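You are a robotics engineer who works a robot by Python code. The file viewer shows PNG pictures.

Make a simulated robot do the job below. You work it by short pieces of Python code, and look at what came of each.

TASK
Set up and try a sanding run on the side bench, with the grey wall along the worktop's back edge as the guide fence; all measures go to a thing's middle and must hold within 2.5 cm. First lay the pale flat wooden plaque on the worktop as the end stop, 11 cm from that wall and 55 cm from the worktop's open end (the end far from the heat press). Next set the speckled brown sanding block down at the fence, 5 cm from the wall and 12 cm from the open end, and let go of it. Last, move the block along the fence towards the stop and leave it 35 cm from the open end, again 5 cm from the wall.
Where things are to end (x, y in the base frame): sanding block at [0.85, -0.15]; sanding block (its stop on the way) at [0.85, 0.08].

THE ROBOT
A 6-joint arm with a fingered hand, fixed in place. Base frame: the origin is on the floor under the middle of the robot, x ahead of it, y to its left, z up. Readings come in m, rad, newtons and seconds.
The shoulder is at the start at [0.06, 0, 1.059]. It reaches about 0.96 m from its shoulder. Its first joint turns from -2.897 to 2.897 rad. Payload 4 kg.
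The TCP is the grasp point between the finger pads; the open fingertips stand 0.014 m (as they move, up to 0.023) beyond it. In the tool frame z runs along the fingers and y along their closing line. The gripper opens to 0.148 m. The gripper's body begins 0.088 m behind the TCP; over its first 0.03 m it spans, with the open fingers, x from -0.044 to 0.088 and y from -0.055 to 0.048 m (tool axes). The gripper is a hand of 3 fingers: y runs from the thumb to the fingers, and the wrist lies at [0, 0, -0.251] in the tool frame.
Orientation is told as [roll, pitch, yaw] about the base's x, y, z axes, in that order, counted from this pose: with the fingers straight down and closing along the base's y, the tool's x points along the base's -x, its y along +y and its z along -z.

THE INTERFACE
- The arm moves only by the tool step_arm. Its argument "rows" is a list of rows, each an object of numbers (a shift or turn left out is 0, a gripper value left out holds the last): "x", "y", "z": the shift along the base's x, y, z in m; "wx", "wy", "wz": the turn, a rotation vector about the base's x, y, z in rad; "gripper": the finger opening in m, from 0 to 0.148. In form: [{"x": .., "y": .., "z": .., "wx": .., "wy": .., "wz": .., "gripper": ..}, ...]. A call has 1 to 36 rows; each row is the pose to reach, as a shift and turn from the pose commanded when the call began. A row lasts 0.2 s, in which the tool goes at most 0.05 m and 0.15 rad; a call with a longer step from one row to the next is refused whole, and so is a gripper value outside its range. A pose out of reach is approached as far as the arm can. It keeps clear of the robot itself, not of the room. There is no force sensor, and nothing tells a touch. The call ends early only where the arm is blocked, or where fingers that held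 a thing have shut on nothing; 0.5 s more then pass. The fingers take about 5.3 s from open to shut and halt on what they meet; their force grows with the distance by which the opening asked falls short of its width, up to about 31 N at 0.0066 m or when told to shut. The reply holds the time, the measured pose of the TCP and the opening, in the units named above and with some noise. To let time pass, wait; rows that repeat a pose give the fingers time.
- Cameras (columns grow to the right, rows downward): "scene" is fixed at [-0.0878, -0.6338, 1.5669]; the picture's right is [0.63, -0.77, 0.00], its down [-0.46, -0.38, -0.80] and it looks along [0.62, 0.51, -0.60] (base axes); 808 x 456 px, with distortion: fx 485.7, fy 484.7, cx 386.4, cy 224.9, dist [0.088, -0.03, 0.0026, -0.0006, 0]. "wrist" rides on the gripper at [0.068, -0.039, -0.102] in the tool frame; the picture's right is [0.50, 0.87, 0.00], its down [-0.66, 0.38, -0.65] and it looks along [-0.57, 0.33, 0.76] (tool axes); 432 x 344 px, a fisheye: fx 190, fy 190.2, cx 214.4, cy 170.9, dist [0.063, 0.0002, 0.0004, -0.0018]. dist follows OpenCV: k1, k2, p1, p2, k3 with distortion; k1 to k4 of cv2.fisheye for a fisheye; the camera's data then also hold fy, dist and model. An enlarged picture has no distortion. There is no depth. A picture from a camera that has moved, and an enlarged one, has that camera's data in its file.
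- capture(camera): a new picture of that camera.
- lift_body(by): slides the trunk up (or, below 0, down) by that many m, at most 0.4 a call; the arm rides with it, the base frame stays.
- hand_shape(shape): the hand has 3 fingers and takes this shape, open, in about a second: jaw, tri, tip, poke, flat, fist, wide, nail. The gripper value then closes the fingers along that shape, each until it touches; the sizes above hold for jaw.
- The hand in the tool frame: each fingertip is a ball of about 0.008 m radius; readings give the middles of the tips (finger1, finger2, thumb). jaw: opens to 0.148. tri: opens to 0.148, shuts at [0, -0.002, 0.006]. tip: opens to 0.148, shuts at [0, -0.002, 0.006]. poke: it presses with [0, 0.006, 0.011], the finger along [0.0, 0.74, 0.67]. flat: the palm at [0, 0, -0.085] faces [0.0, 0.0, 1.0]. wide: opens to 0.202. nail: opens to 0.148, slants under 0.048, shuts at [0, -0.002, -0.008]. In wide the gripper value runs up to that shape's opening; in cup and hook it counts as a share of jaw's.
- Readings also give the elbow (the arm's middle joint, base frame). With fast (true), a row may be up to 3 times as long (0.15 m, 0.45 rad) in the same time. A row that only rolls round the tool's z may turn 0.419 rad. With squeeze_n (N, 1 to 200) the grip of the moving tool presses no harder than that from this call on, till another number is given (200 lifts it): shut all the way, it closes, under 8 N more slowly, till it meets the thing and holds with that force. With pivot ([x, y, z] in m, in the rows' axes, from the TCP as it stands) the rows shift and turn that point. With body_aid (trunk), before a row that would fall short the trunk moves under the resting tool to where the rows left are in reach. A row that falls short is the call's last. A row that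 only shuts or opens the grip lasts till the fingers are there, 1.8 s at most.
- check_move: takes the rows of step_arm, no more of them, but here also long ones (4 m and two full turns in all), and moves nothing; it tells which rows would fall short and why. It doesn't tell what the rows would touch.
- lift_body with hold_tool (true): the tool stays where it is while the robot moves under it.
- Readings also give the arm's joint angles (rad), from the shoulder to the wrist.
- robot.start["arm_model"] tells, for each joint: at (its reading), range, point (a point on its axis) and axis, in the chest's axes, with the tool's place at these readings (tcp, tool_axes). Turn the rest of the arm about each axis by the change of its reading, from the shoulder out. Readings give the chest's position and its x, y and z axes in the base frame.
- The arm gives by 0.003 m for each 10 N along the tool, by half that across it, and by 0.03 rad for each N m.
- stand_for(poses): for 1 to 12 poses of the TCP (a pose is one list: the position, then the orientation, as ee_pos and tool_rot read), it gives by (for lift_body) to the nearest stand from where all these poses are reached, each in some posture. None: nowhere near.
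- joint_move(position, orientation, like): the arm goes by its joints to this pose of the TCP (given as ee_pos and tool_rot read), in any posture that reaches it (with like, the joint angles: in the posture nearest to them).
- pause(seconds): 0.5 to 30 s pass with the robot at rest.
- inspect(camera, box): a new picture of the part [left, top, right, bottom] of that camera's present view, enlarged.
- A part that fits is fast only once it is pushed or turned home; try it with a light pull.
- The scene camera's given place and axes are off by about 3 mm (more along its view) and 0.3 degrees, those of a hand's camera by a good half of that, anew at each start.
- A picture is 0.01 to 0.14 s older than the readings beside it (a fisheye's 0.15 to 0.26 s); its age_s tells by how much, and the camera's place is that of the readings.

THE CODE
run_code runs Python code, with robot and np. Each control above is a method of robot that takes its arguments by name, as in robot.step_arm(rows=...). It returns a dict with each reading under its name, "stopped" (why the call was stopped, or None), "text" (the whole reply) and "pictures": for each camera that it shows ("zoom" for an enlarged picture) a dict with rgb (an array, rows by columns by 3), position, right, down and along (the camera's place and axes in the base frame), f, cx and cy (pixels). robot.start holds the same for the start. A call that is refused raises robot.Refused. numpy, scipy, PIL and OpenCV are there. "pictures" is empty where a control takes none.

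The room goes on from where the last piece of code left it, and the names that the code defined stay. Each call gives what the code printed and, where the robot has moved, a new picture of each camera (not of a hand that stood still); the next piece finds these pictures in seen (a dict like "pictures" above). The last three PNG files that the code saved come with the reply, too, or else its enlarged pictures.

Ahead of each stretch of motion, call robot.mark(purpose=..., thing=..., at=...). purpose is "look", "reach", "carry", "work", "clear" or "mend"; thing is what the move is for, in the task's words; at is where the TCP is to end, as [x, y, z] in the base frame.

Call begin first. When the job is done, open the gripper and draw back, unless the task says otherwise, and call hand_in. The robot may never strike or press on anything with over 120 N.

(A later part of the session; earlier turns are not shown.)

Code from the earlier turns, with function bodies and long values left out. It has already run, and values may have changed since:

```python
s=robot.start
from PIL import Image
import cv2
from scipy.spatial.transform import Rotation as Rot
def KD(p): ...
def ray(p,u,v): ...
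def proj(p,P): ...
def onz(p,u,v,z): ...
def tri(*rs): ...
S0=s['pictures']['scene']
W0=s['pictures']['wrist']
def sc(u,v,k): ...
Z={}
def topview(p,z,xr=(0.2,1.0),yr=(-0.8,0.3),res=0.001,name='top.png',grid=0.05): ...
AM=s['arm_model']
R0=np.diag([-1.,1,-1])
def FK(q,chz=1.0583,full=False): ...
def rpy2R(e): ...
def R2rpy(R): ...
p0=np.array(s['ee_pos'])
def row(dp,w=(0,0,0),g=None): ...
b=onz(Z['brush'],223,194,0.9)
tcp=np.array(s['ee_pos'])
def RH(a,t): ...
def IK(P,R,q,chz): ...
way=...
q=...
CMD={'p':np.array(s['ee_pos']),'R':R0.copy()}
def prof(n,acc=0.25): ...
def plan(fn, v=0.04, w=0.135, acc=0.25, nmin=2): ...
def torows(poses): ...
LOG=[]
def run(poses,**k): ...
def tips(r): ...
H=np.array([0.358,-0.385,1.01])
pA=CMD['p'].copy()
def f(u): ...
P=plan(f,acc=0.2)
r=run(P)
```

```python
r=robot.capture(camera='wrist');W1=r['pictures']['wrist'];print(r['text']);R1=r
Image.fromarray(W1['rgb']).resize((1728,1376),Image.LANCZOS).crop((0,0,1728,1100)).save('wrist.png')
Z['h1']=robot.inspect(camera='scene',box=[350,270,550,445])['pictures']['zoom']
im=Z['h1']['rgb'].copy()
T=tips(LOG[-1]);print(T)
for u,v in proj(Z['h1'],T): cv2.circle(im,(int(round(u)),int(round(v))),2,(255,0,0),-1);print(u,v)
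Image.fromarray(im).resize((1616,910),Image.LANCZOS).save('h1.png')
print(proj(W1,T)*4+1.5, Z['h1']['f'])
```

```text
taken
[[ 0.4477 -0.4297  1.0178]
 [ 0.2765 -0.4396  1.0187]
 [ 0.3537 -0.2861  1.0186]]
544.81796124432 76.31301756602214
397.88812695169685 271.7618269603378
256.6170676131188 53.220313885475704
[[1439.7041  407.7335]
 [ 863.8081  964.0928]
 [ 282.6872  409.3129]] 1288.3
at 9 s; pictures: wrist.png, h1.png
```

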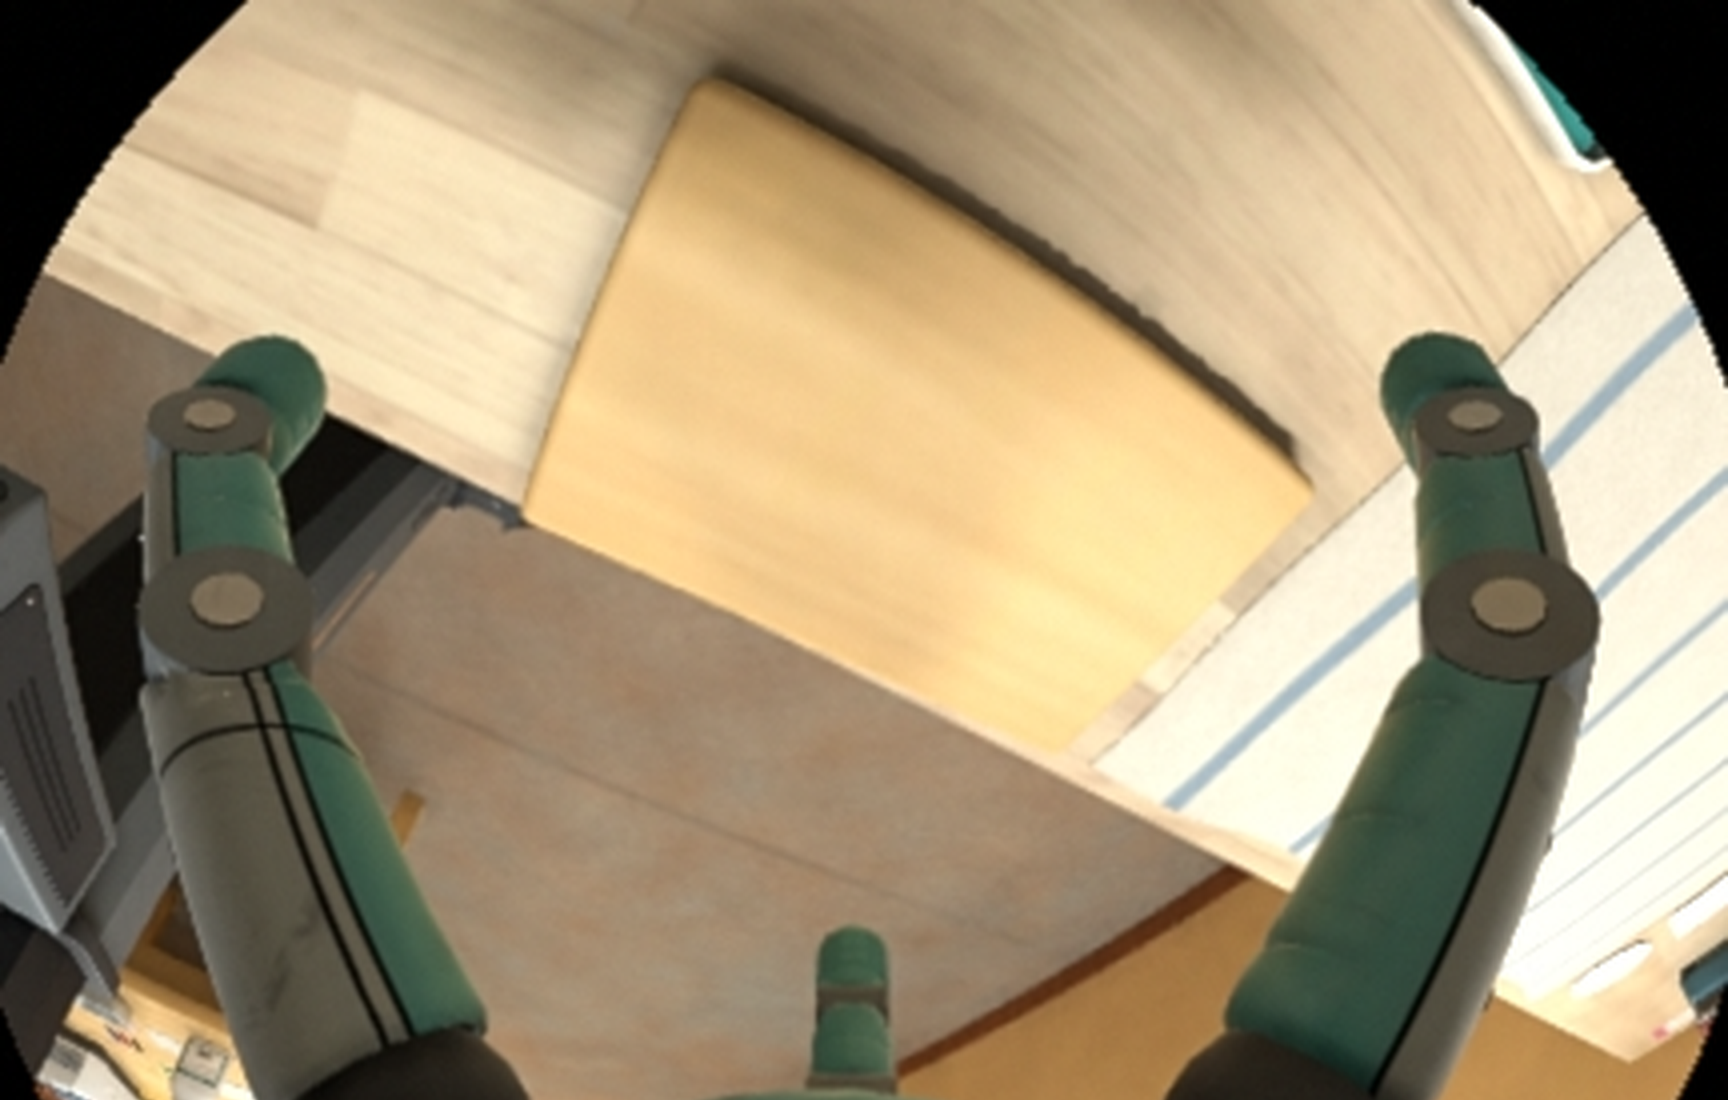

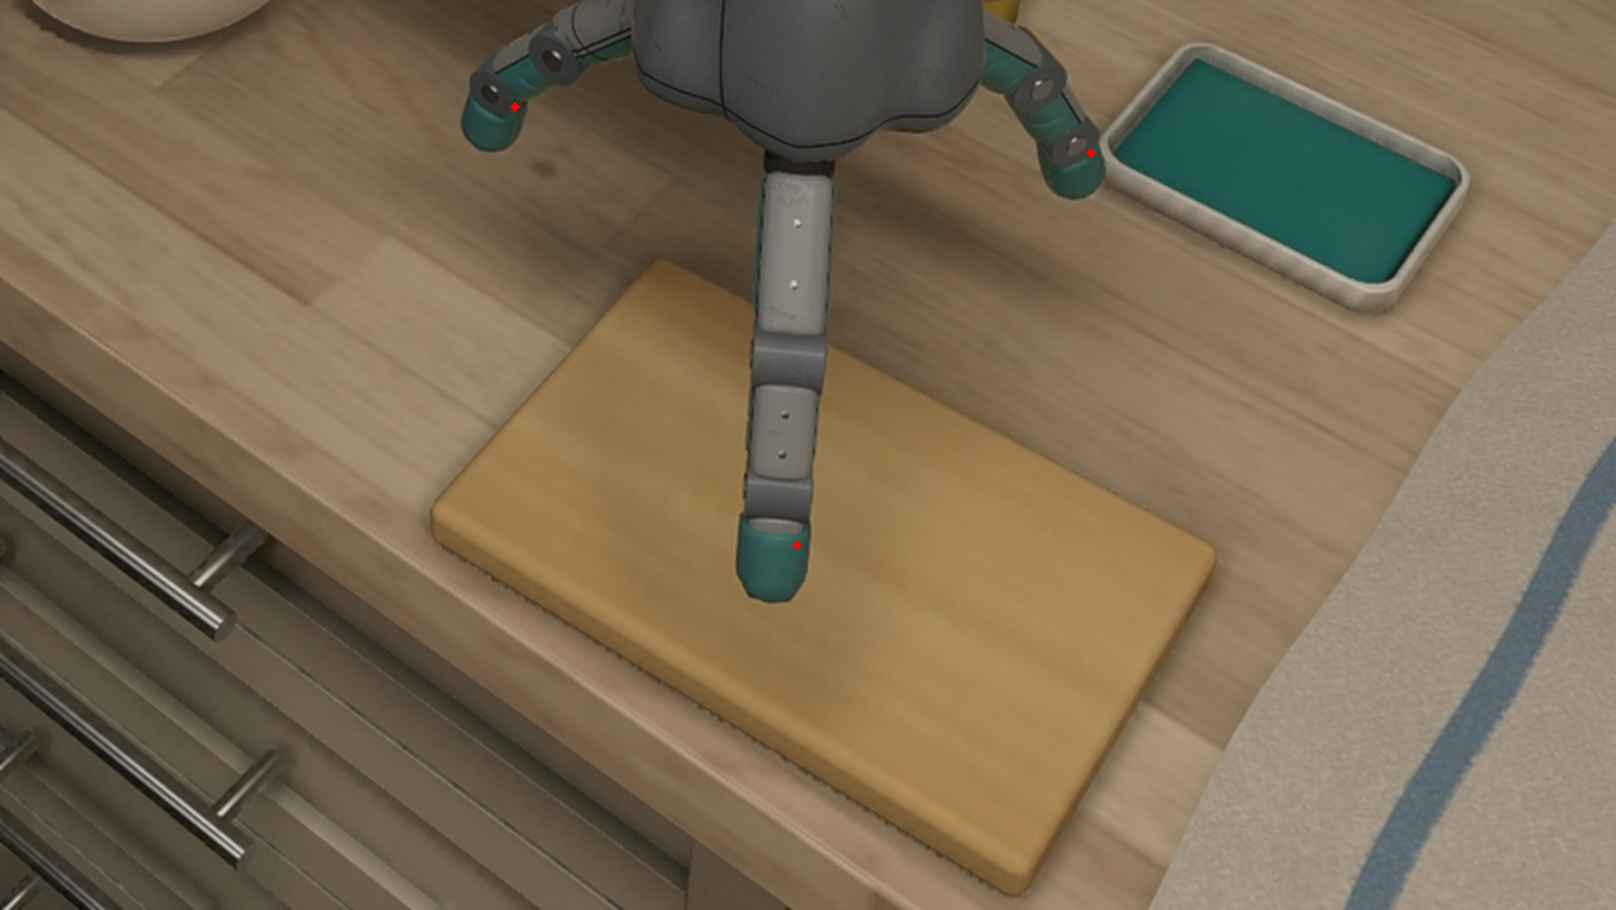

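```python
from scipy.optimize import least_squares
print(W1['position'],LOG[-1]['pictures']['wrist']['position'] if 'wrist' in LOG[-1]['pictures'] else None,seen['wrist']['position'],list(R1.keys()))
def adj(p,x):
    q=dict(p);A=np.stack([p['right'],p['down'],p['along']],1)
    isS=np.linalg.norm(np.array(p['position'])-S0['position'])<1e-3
    c=x[:6] if isS else x[6:12]
    B=A@Rot.from_rotvec(c[:3]).as_matrix();q['right'],q['down'],q['along']=B.T;q['position']=np.array(p['position'])+A@c[3:];return q
dW=W1['position']-LOG[-1]['pictures']['wrist']['position'] if 'wrist' in LOG[-1]['pictures'] else 0
T1=T+dW;T0=tips(s)
known=[(Z['h1'],T1[0],sc(1072,168,2),1.5),(Z['h1'],T1[1],sc(773,567,2),1.5),(Z['h1'],T1[2],sc(492,122,2),1.5),(Z['hand'],T0[0],(284,378),1.5),(Z['hand'],T0[2],(512,394),1.5),
 (W1,T1[0],sc(1440,390,4),2.5),(W1,T1[1],sc(852,958,4),1.5),(W1,T1[2],sc(268,394,4),2.5)]
tab=[[(S0,sc(381,497,2),.7),(W0,sc(696,32,3),.7)],[(Z['corner'],(333,199),3),(W0,sc(398,632,3),.7)],[(S0,sc(499,469,2),.7),(W0,sc(522,140,3),.7)],[(S0,sc(548,440,2),.7),(W0,sc(476,243,3),.7)],
 [(Z['h1'],sc(387,240,2),2),(W1,sc(357,90,4),.7)],[(Z['h1'],sc(308,303,2),2),(W1,sc(317,228,4),.7)]]
plq=[[(Z['plq'],a,2),(W1,sc(*b,4),1)] for a,b in [((302,40),(706,72)),((631,213),(1316,490)),((515,407),(1057,754)),((165,191),(523,518))]]
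def res(x):
    e=list(x[:3]/0.005)+list(x[3:6]/[.003,.003,.005])+list(x[6:9]/.003)+list(x[9:12]/.002)+[(x[13]-0.012)/0.002]
    for p,P,uv,sg in known: e+=list((proj(adj(p,x),P)[0]-uv)/sg)
    k=14
    for grp,z in ((tab,x[12]),(plq,x[12]+x[13])):
        for ob in grp:
            for p,uv,sg in ob: e+=list((proj(adj(p,x),[x[k],x[k+1],z])[0]-uv)/sg)
            k+=2
    return np.array(e)
x0=np.r_[np.zeros(12),0.9,0.012,np.concatenate([onz(o[0][0],*o[0][1],0.9)[:2] for o in tab+plq])]
sol=least_squares(res,x0,x_scale=0.003);X=sol.x
print(X[:6],X[6:12],X[12:14],np.sqrt(np.diag(np.linalg.inv(sol.jac.T@sol.jac)))[12:14]);print(X[14:].reshape(-1,2));print(sol.fun.round(1))
C=X[-8:].reshape(4,2);print(C.mean(0),[np.linalg.norm(C[i]-C[i-1]) for i in range(4)],np.degrees(np.arctan2(*( (C[1]-C[0]+C[2]-C[3])*[1,-1]))))
print('front edge',[onz(adj(W1,X),*sc(*q,4),X[12]) for q in [(50,275),(330,412),(1240,866)]])
```

```text
[ 0.4244 -0.3421  1.1134] None [ 0.4244 -0.3421  1.1134] ['stopped', 'text', 'taken', 'pictures']
[ 0.0023  0.0003 -0.0003  0.0056 -0.002   0.0043] [-0.0002 -0.0012 -0.0016  0.0012  0.0009  0.0011] [0.9087 0.0157] [0.0011 0.0011]
[[ 0.2787  0.1967]
 [ 0.8907  0.1966]
 [ 0.3841  0.1393]
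 [ 0.4555  0.1404]
 [ 0.3735 -0.2217]
 [ 0.3333 -0.2217]
 [ 0.4158 -0.3079]
 [ 0.4256 -0.5049]
 [ 0.2977 -0.5119]
 [ 0.2867 -0.3147]]
[ 0.5  0.1 -0.1  1.9 -0.7  0.9 -0.1 -0.4 -0.5  0.6  0.5  0.5  1.8  0.7
  0.1  0.9 -1.1  0.9 -0.2  1.3  0.5 -0.2  0.8 -0.1  0.9  1.2  0.7  0.6
  0.7 -0.9 -1.  -0.8 -0.2 -0.3 -0.7 -0.6 -0.4 -1.5  0.1 -1.2  0.7 -0.4
 -0.4 -0.4 -0.  -0.8 -0.9  0.7  0.2 -0.8  0.6  0.5 -0.5  0.5  0.2 -0.4
 -0.1 -0.6  0.7  0.8 -0.4 -0.1  0.   0.2  0.1  0.1  0.6 -0.2 -0.6]
[ 0.3564 -0.4099] [np.float64(0.1292682780946518), np.float64(0.19724345978634336), np.float64(0.12812889870584432), np.float64(0.19756009363275512)] 3.028821104786828
front edge [array([ 0.2779, -0.1115,  0.9087]), array([ 0.2782, -0.2401,  0.9087]), array([ 0.2787, -0.6655,  0.9087])]
at 9 s; pictures: none, as the robot has not moved
```

```python
def line(pB,RB=None,gA=None,gB=None):
    pA=CMD['p'].copy();RA=CMD['R'].copy();RB=RA if RB is None else RB;w=Rot.from_matrix(RB@RA.T).as_rotvec();pB=np.array(pB,float)
    return lambda u:(pA+(pB-pA)*u,Rot.from_rotvec(w*u).as_matrix()@RA,None if gA is None else gA+(gB-gA)*u)
G=np.array([0.3548,-0.3866,0.922])
r=run(plan(line(G,RH(-27,0),0.172,0.172),v=0.022,acc=0.35))
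W2=robot.capture(camera='wrist')['pictures']['wrist']
Image.fromarray(W2['rgb']).resize((1728,1376),Image.LANCZOS).crop((0,0,1728,1100)).save('wrist.png')
Z['h2']=robot.inspect(camera='scene',box=[350,280,550,455])['pictures']['zoom']
im=Z['h2']['rgb'].copy()
T=tips(LOG[-1]);print(T)
for u,v in proj(adj(Z['h2'],X),T): cv2.circle(im,(int(round(u)),int(round(v))),1,(255,0,0),-1)
Image.fromarray(im).resize((1616,910),Image.LANCZOS).save('h1.png')
```

```text
6 rows
t: 11.2
ee_pos: [0.3559, -0.3853, 0.9302]
tool_rot: [-0.008, 0.02, -3.089]
grip_width: 0.1745
shape: wide
fingertips: [[0.0823, 0.0474, -0.0025], [-0.0775, 0.0448, 0.0005], [-0.0005, -0.0956, -0.0017]]
joint angles: [0.927, 0.73, 0.0, 1.857, -0.122, 0.641, 0.391]
elbow: [0.2322, -0.2299, 1.4238]
joints allow a turn about the tool's z of: [2.443, -3.316]
trunk travel left (down, up): [-0.589, 0.001]
chest position: [-0.0009, 0.0005, 1.1574]
chest axes: [[1.0, 0.0, 0.0006], [0.0, 1.0, -0.0001], [-0.0006, 0.0001, 1.0]]
[[ 0.4405 -0.4283  0.934 ]
 [ 0.2809 -0.4341  0.9278]
 [ 0.3503 -0.2899  0.9327]]
at 11 s; pictures: scene, wrist, wrist.png, h1.png
```

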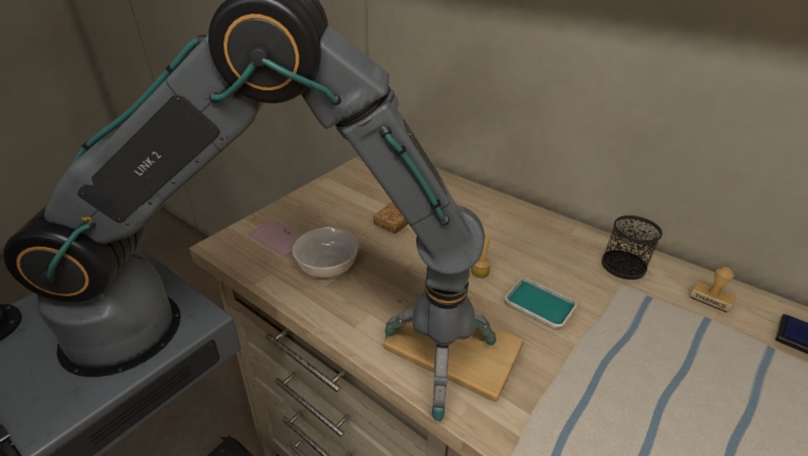

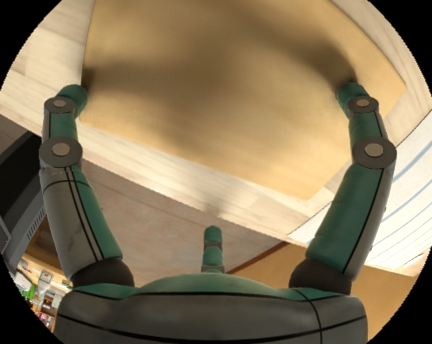

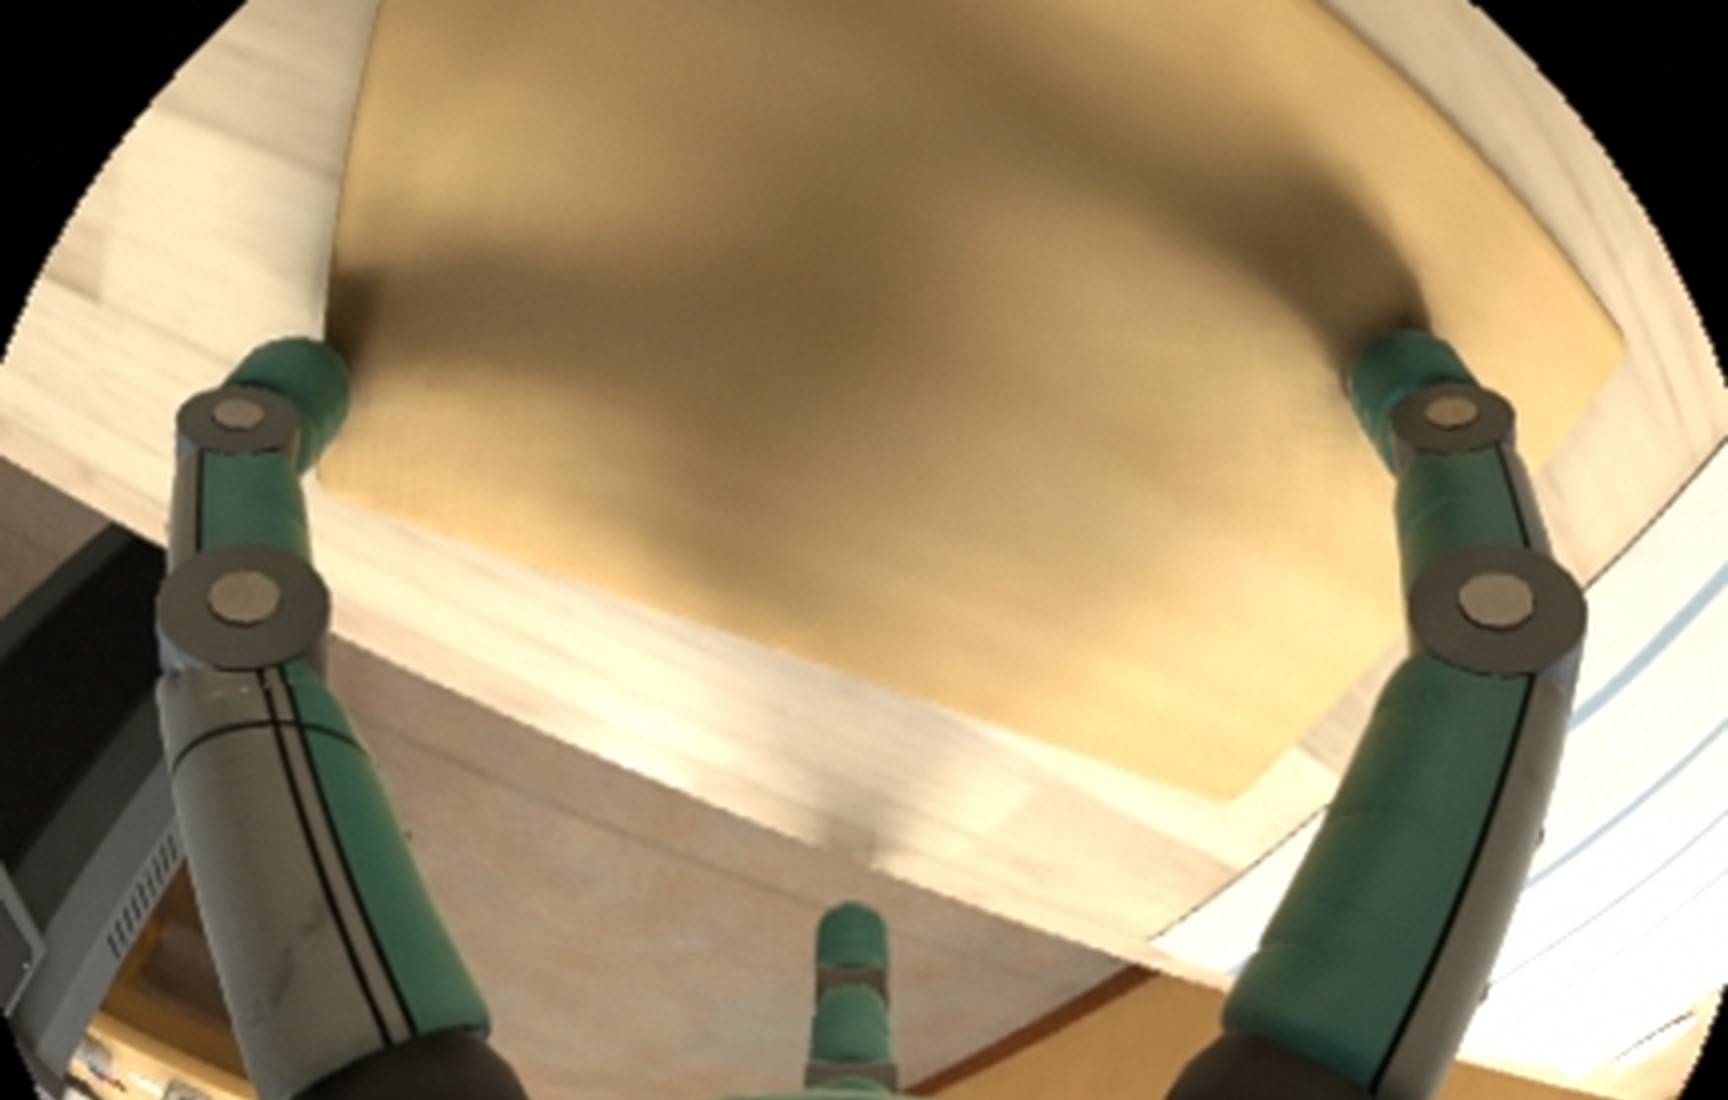

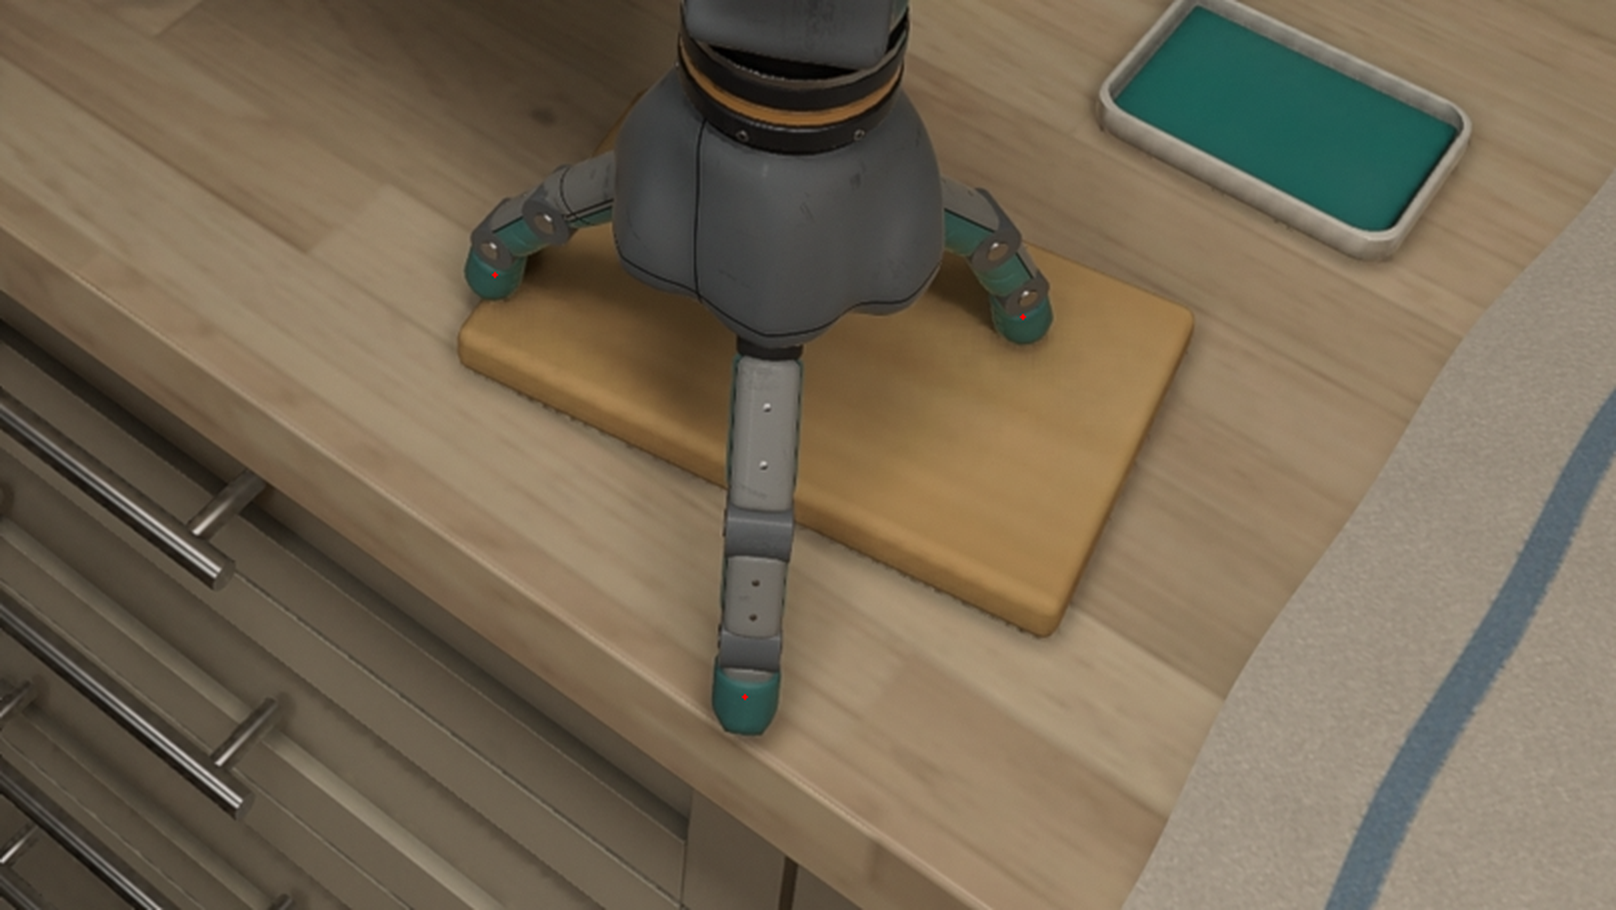

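```python
zt=0.925
a=[onz(adj(Z['h2'],X),*sc(*q,2),zt) for q in [(1200,313),(1052,617),(453,338)]]
b=[onz(adj(W2,X),*sc(*q,4),zt) for q in [(1630,345),(1230,805),(312,485)]]
print(np.array(a));print(np.array(b))
for c in (a,b):
    d=c[1]-c[2];e=c[0]-c[1]
    print((c[0]+c[2])/2,np.linalg.norm(d),np.linalg.norm(e),np.degrees(np.arctan2(d[0],-d[1])),np.degrees(np.arctan2(e[1],e[0])))
S=robot.capture(camera='scene')['pictures']['scene']
topview(adj(S,X),0.909)
```

```text
[[ 0.4853 -0.468   0.925 ]
 [ 0.3583 -0.4862  0.925 ]
 [ 0.3273 -0.2917  0.925 ]]
[[ 0.486  -0.4665  0.925 ]
 [ 0.3602 -0.4846  0.925 ]
 [ 0.329  -0.2887  0.925 ]]
[ 0.4063 -0.3799  0.925 ] 0.19697643035943296 0.12833397418686762 9.029678532755534 8.153111771590199
[ 0.4075 -0.3776  0.925 ] 0.1984041214571743 0.12711285095303992 9.050797514739422 8.200364974439232
at 11 s; pictures: top.png
```

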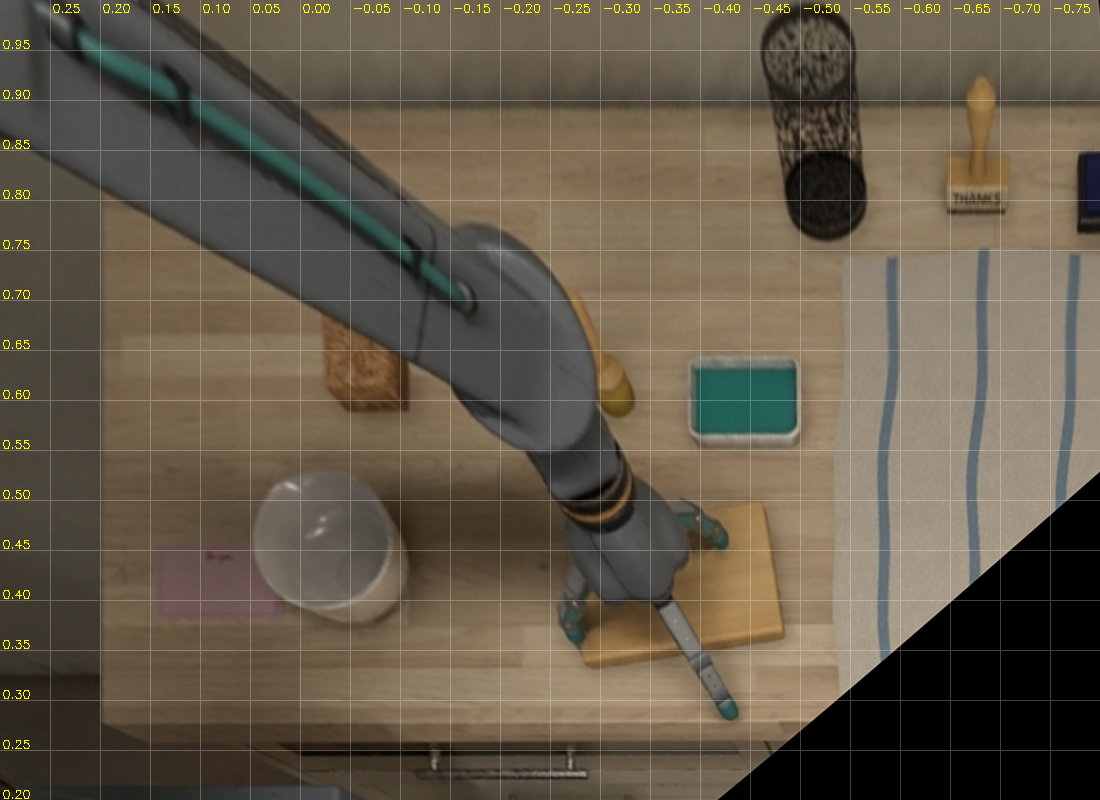

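```python
def bez(pts,RB=None,gA=None,gB=None):
    from math import comb
    pts=np.array([CMD['p']]+[np.array(p,float) for p in pts]);n=len(pts)-1;L=line(pts[-1],RB,gA,gB)
    return lambda u:(sum(comb(n,i)*u**i*(1-u)**(n-i)*pts[i] for i in range(n+1)),)+L(u)[1:]
G=np.array([0.4027,-0.3562,0.922])
robot.mark(purpose='mend',thing='wooden plaque',at=G.tolist())
p=CMD['p']
r=run(plan(bez([p+[0,0,0.03],p+[0,0,0.045],G+[0,0,0.04],G+[0,0,0.018]],RH(-21.3,0),0.176,0.176),v=0.018,acc=0.3))
def look(box,zs=None):
    global Wl,Zl
    Wl=robot.capture(camera='wrist')['pictures']['wrist']
    im=np.array(Image.fromarray(Wl['rgb']).resize((1728,1376),Image.LANCZOS))
    Zl=robot.inspect(camera='scene',box=box)['pictures']['zoom']
    im2=np.array(Image.fromarray(Zl['rgb']).resize((Zl['rgb'].shape[1]*2,Zl['rgb'].shape[0]*2),Image.LANCZOS))
    T=tips(LOG[-1]);print('tips',T)
    if zs is not None:
        for u,v in proj(adj(Wl,X),zs)*4+1.5: cv2.circle(im,(int(round(u)),int(round(v))),4,(255,0,0),-1)
        for u,v in proj(adj(Zl,X),zs)*2+.5: cv2.circle(im2,(int(round(u)),int(round(v))),3,(255,0,0),-1)
    Image.fromarray(im[:1100]).save('wrist.png');Image.fromarray(im2).save('h1.png')
def rect(c,yaw,hx,hy,z):
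    R=Rot.from_euler('z',yaw,degrees=True).as_matrix()
    return np.array([np.r_[c[:2],z]+R@[i*hx,j*hy,0] for i,j in((1,1),(1,-1),(-1,-1),(-1,1))])
look([350,260,550,435],rect([0.407,-0.379],8.7,0.0645,0.099,0.925))
```

```text
7 rows
t: 13.1
ee_pos: [0.4045, -0.3563, 0.9416]
tool_rot: [0.003, -0.002, -2.992]
grip_width: 0.1767
shape: wide
fingertips: [[0.0827, 0.0481, -0.0027], [-0.0826, 0.0478, -0.0034], [-0.0001, -0.0965, -0.0037]]
joint angles: [0.803, 0.719, 0.0, 1.822, -0.183, 0.696, 0.443]
elbow: [0.2588, -0.2056, 1.43]
joints allow a turn about the tool's z of: [2.443, -3.316]
trunk travel left (down, up): [-0.589, 0.001]
chest position: [-0.0002, -0.0004, 1.1585]
chest axes: [[1.0, 0.0, -0.0003], [0.0, 1.0, 0.0004], [0.0003, -0.0004, 1.0]]
tips [[ 0.4934 -0.3915  0.9443]
 [ 0.33   -0.4159  0.9453]
 [ 0.39   -0.2609  0.945 ]]
at 13 s; pictures: scene, wrist, wrist.png, h1.png
```

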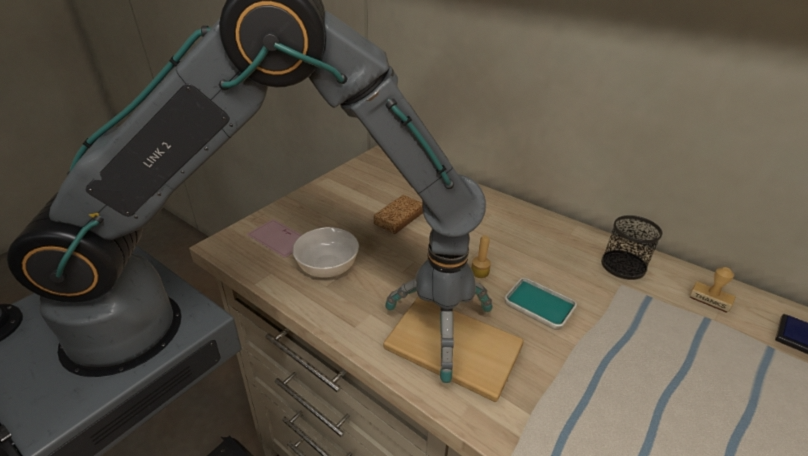

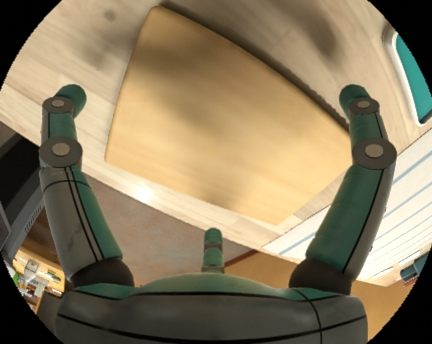

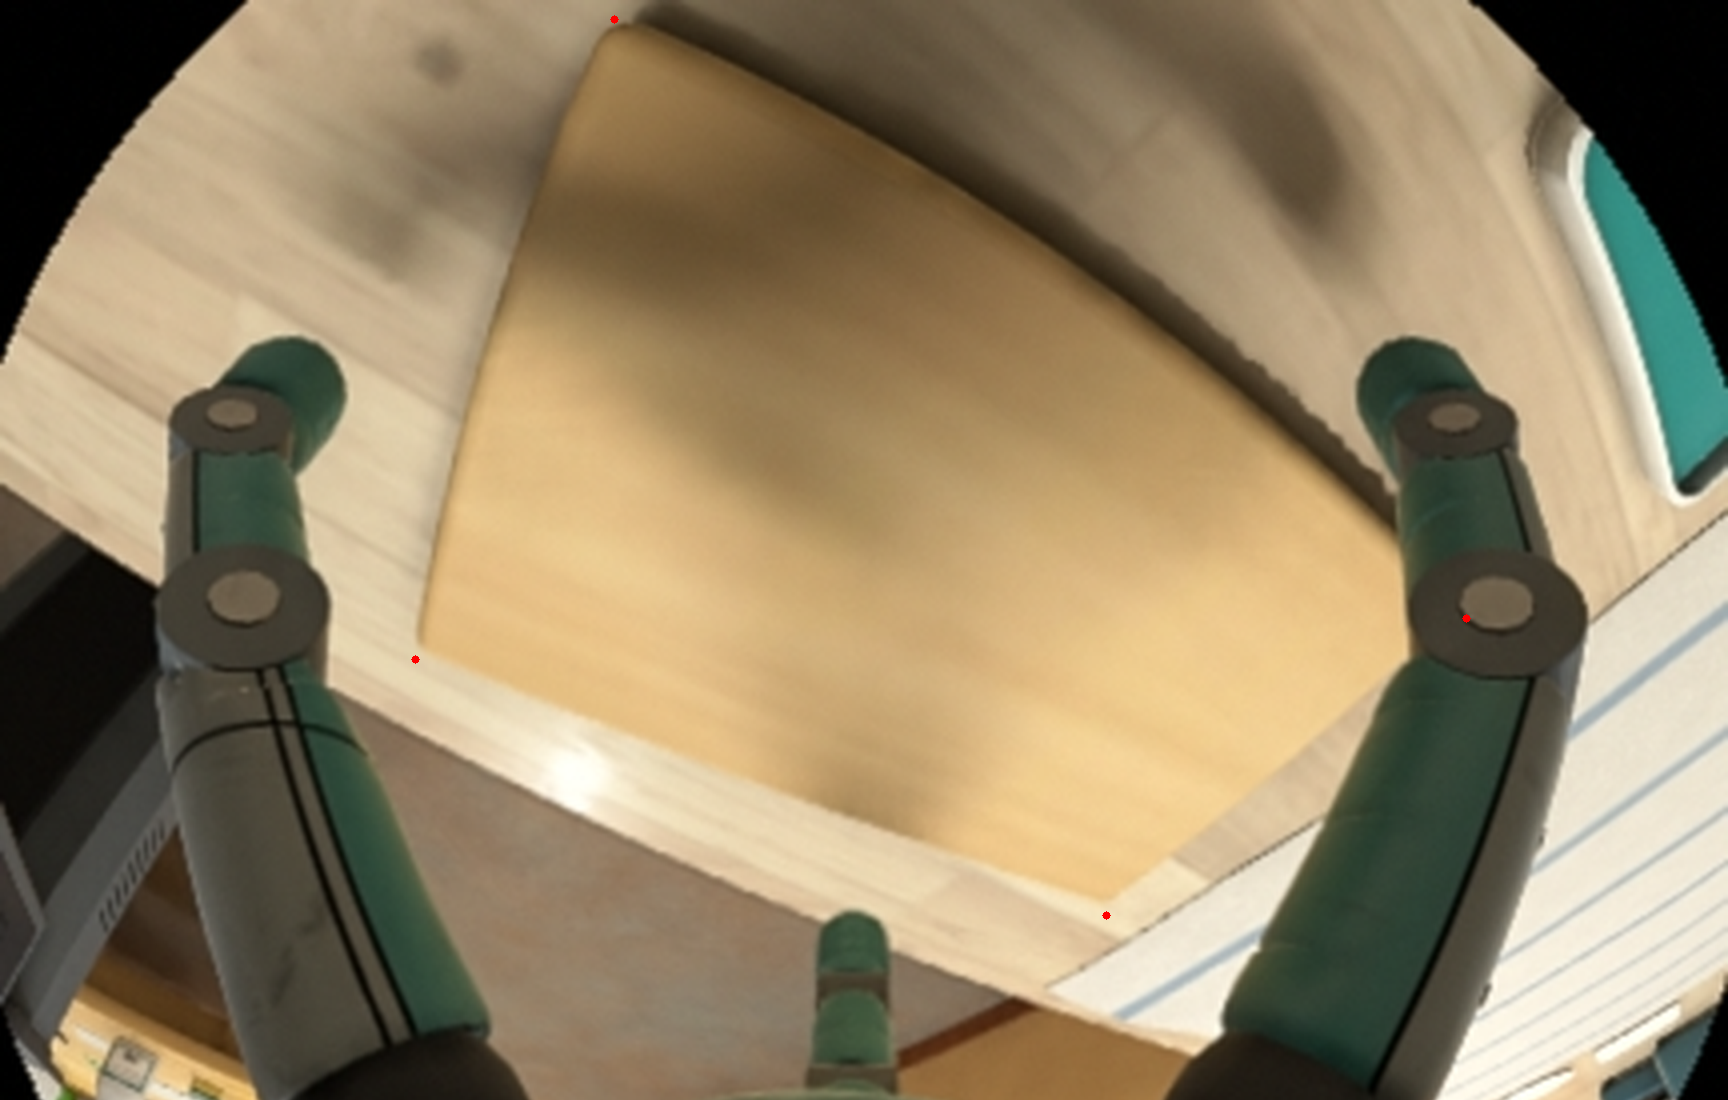

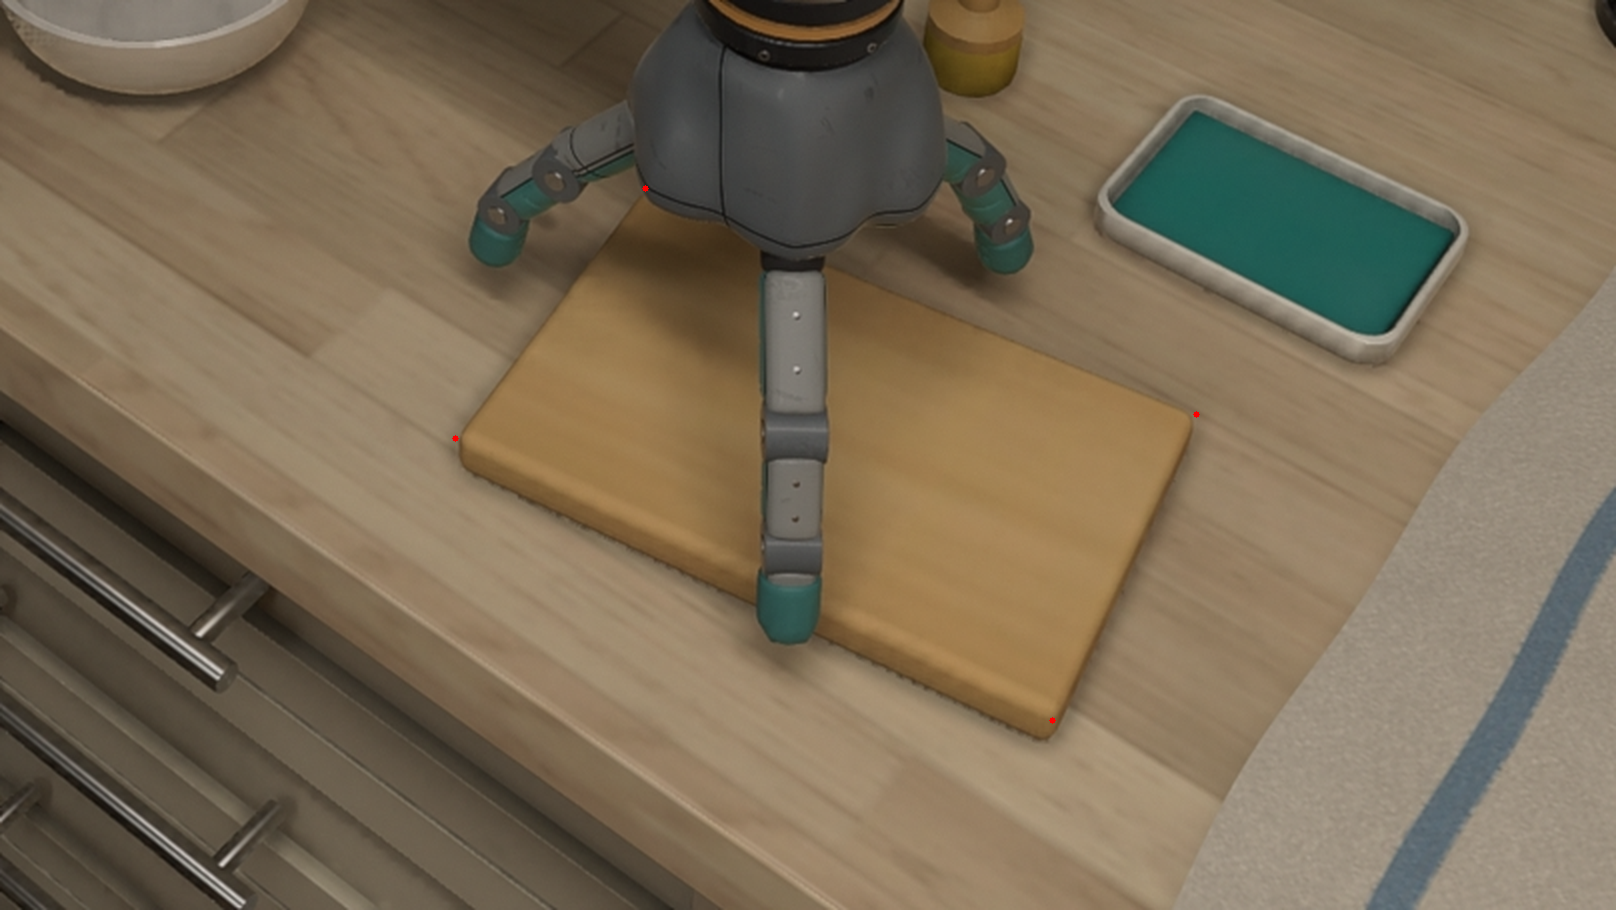

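```python
G=np.array([0.4025,-0.3558,0.9218])
robot.mark(purpose='reach',thing='wooden plaque',at=G.tolist())
P=plan(line(G,None,0.176,0.166),v=0.008,acc=0.3)
P+=[(G,CMD['R'],0.142)]
r=run(P,squeeze_n=18)
look([350,260,550,435],rect([0.407,-0.379],8.7,0.0645,0.099,0.925))
```

```text
4 rows
t: 15.5
ee_pos: [0.4042, -0.3554, 0.9253]
tool_rot: [0.001, 0.0, -2.992]
grip_width: 0.1444
shape: wide
fingertips: [[0.0706, 0.039, 0.0054], [-0.0717, 0.0388, 0.0068], [-0.0002, -0.0802, 0.0062]]
joint angles: [0.801, 0.752, 0.0, 1.827, -0.169, 0.651, 0.454]
elbow: [0.2645, -0.2106, 1.4199]
joints allow a turn about the tool's z of: [2.443, -3.316]
trunk travel left (down, up): [-0.589, 0.001]
chest position: [-0.0003, -0.0001, 1.1585]
chest axes: [[1.0, 0.0, -0.0002], [0.0, 1.0, 0.0002], [0.0002, -0.0002, 1.0]]
tips [[ 0.4798 -0.3834  0.9199]
 [ 0.3391 -0.4045  0.9185]
 [ 0.3921 -0.2761  0.919 ]]
at 16 s; pictures: scene, wrist, wrist.png, h1.png
```

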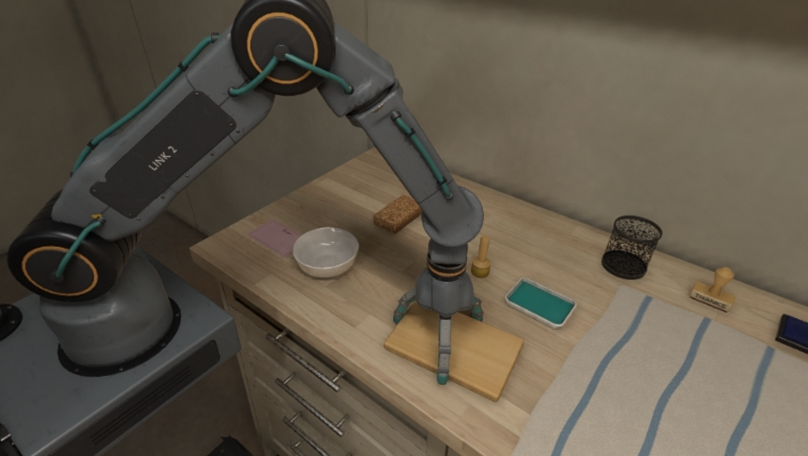

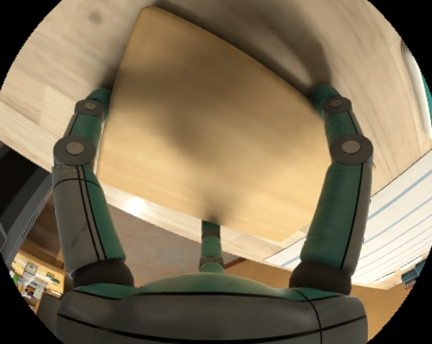

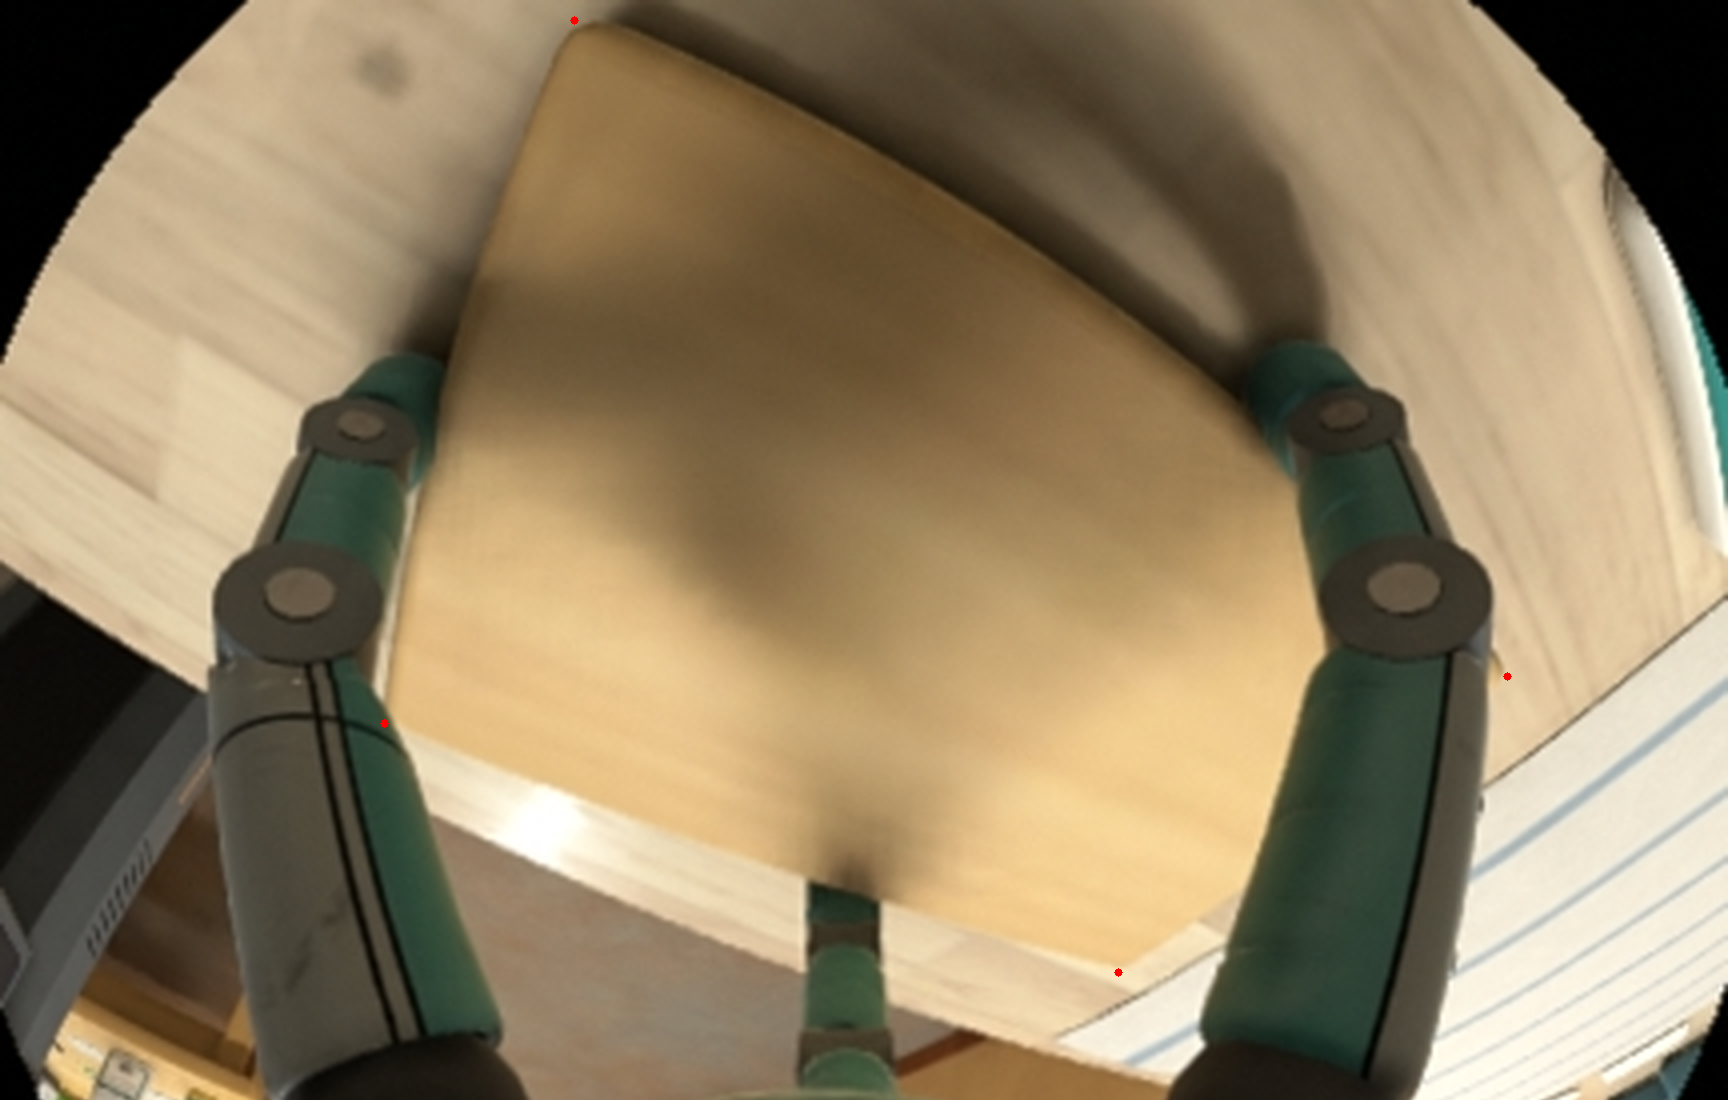

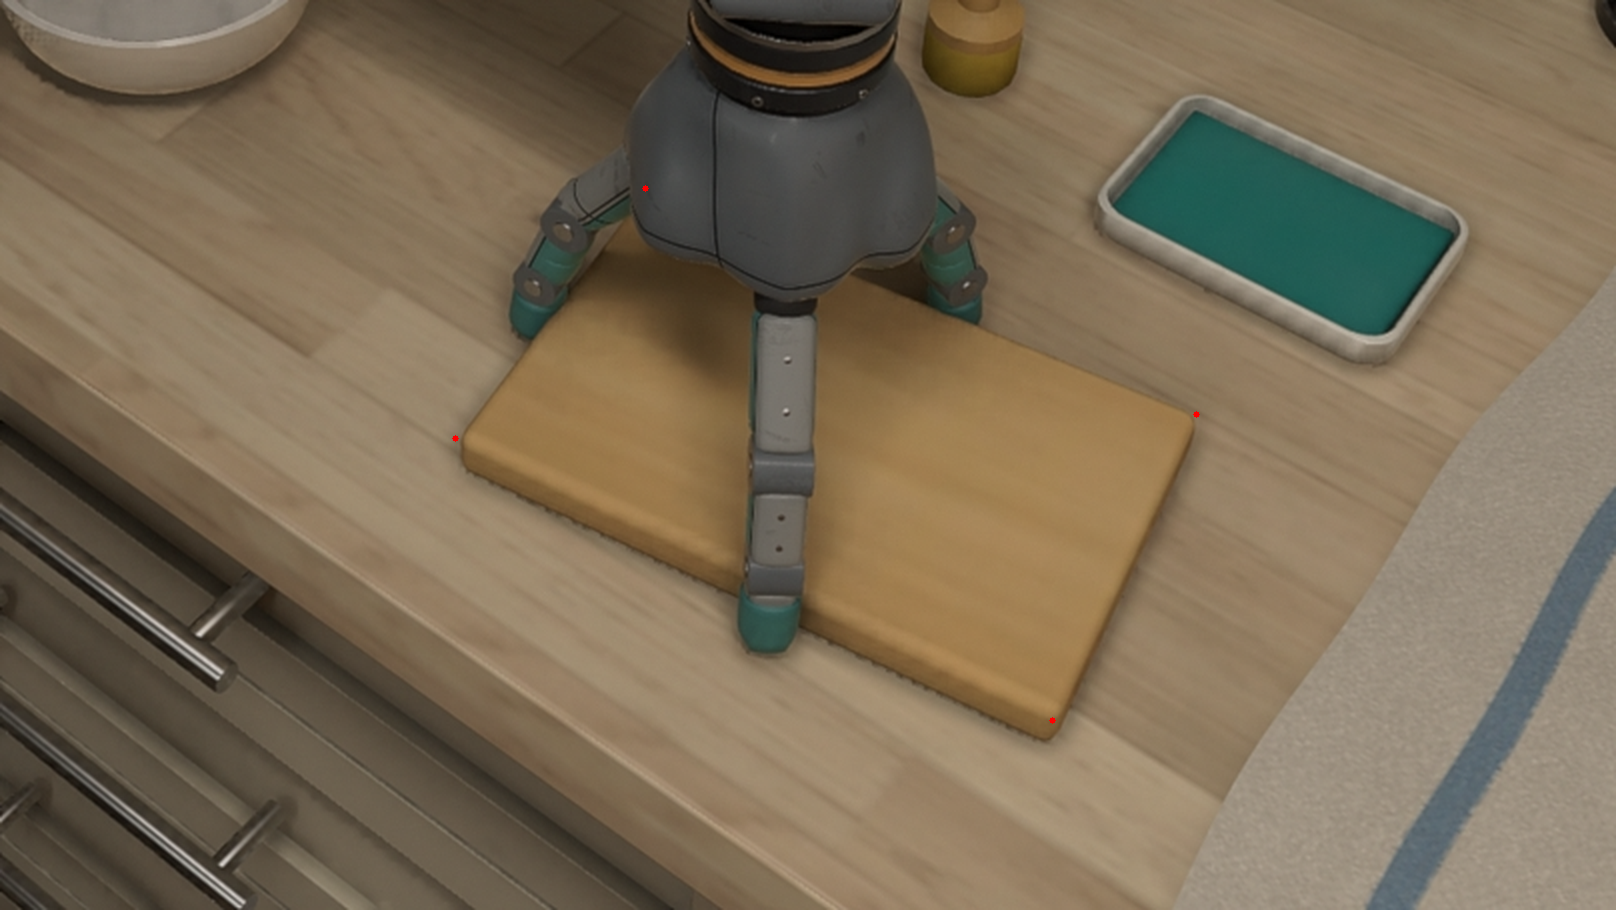

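```python
robot.mark(purpose='carry',thing='wooden plaque',at=[0.715,-0.235,0.924])
r=run([(G+[0,0,0.001],CMD['R'],0.138)]+plan(line(G+[0,0,0.03],None,0.138,0.138),v=0.01,acc=0.3))
look([350,260,550,435],rect([0.407,-0.379],8.7,0.0645,0.099,0.953))
```

```text
5 rows
t: 17.0
ee_pos: [0.4017, -0.3558, 0.9537]
tool_rot: [0.001, 0.0, -2.992]
grip_width: 0.1434
shape: wide
fingertips: [[0.0706, 0.039, 0.0054], [-0.0705, 0.0394, 0.005], [-0.0006, -0.0794, 0.006]]
joint angles: [0.805, 0.695, 0.0, 1.822, -0.188, 0.726, 0.429]
elbow: [0.2544, -0.2005, 1.4389]
joints allow a turn about the tool's z of: [2.443, -3.316]
trunk travel left (down, up): [-0.589, 0.001]
chest position: [-0.0001, -0.0005, 1.1585]
chest axes: [[1.0, 0.0, -0.0004], [0.0, 1.0, 0.0005], [0.0004, -0.0005, 1.0]]
tips [[ 0.4773 -0.3838  0.9483]
 [ 0.3379 -0.4053  0.9487]
 [ 0.3893 -0.2774  0.9476]]
at 17 s; pictures: scene, wrist, wrist.png, h1.png
```

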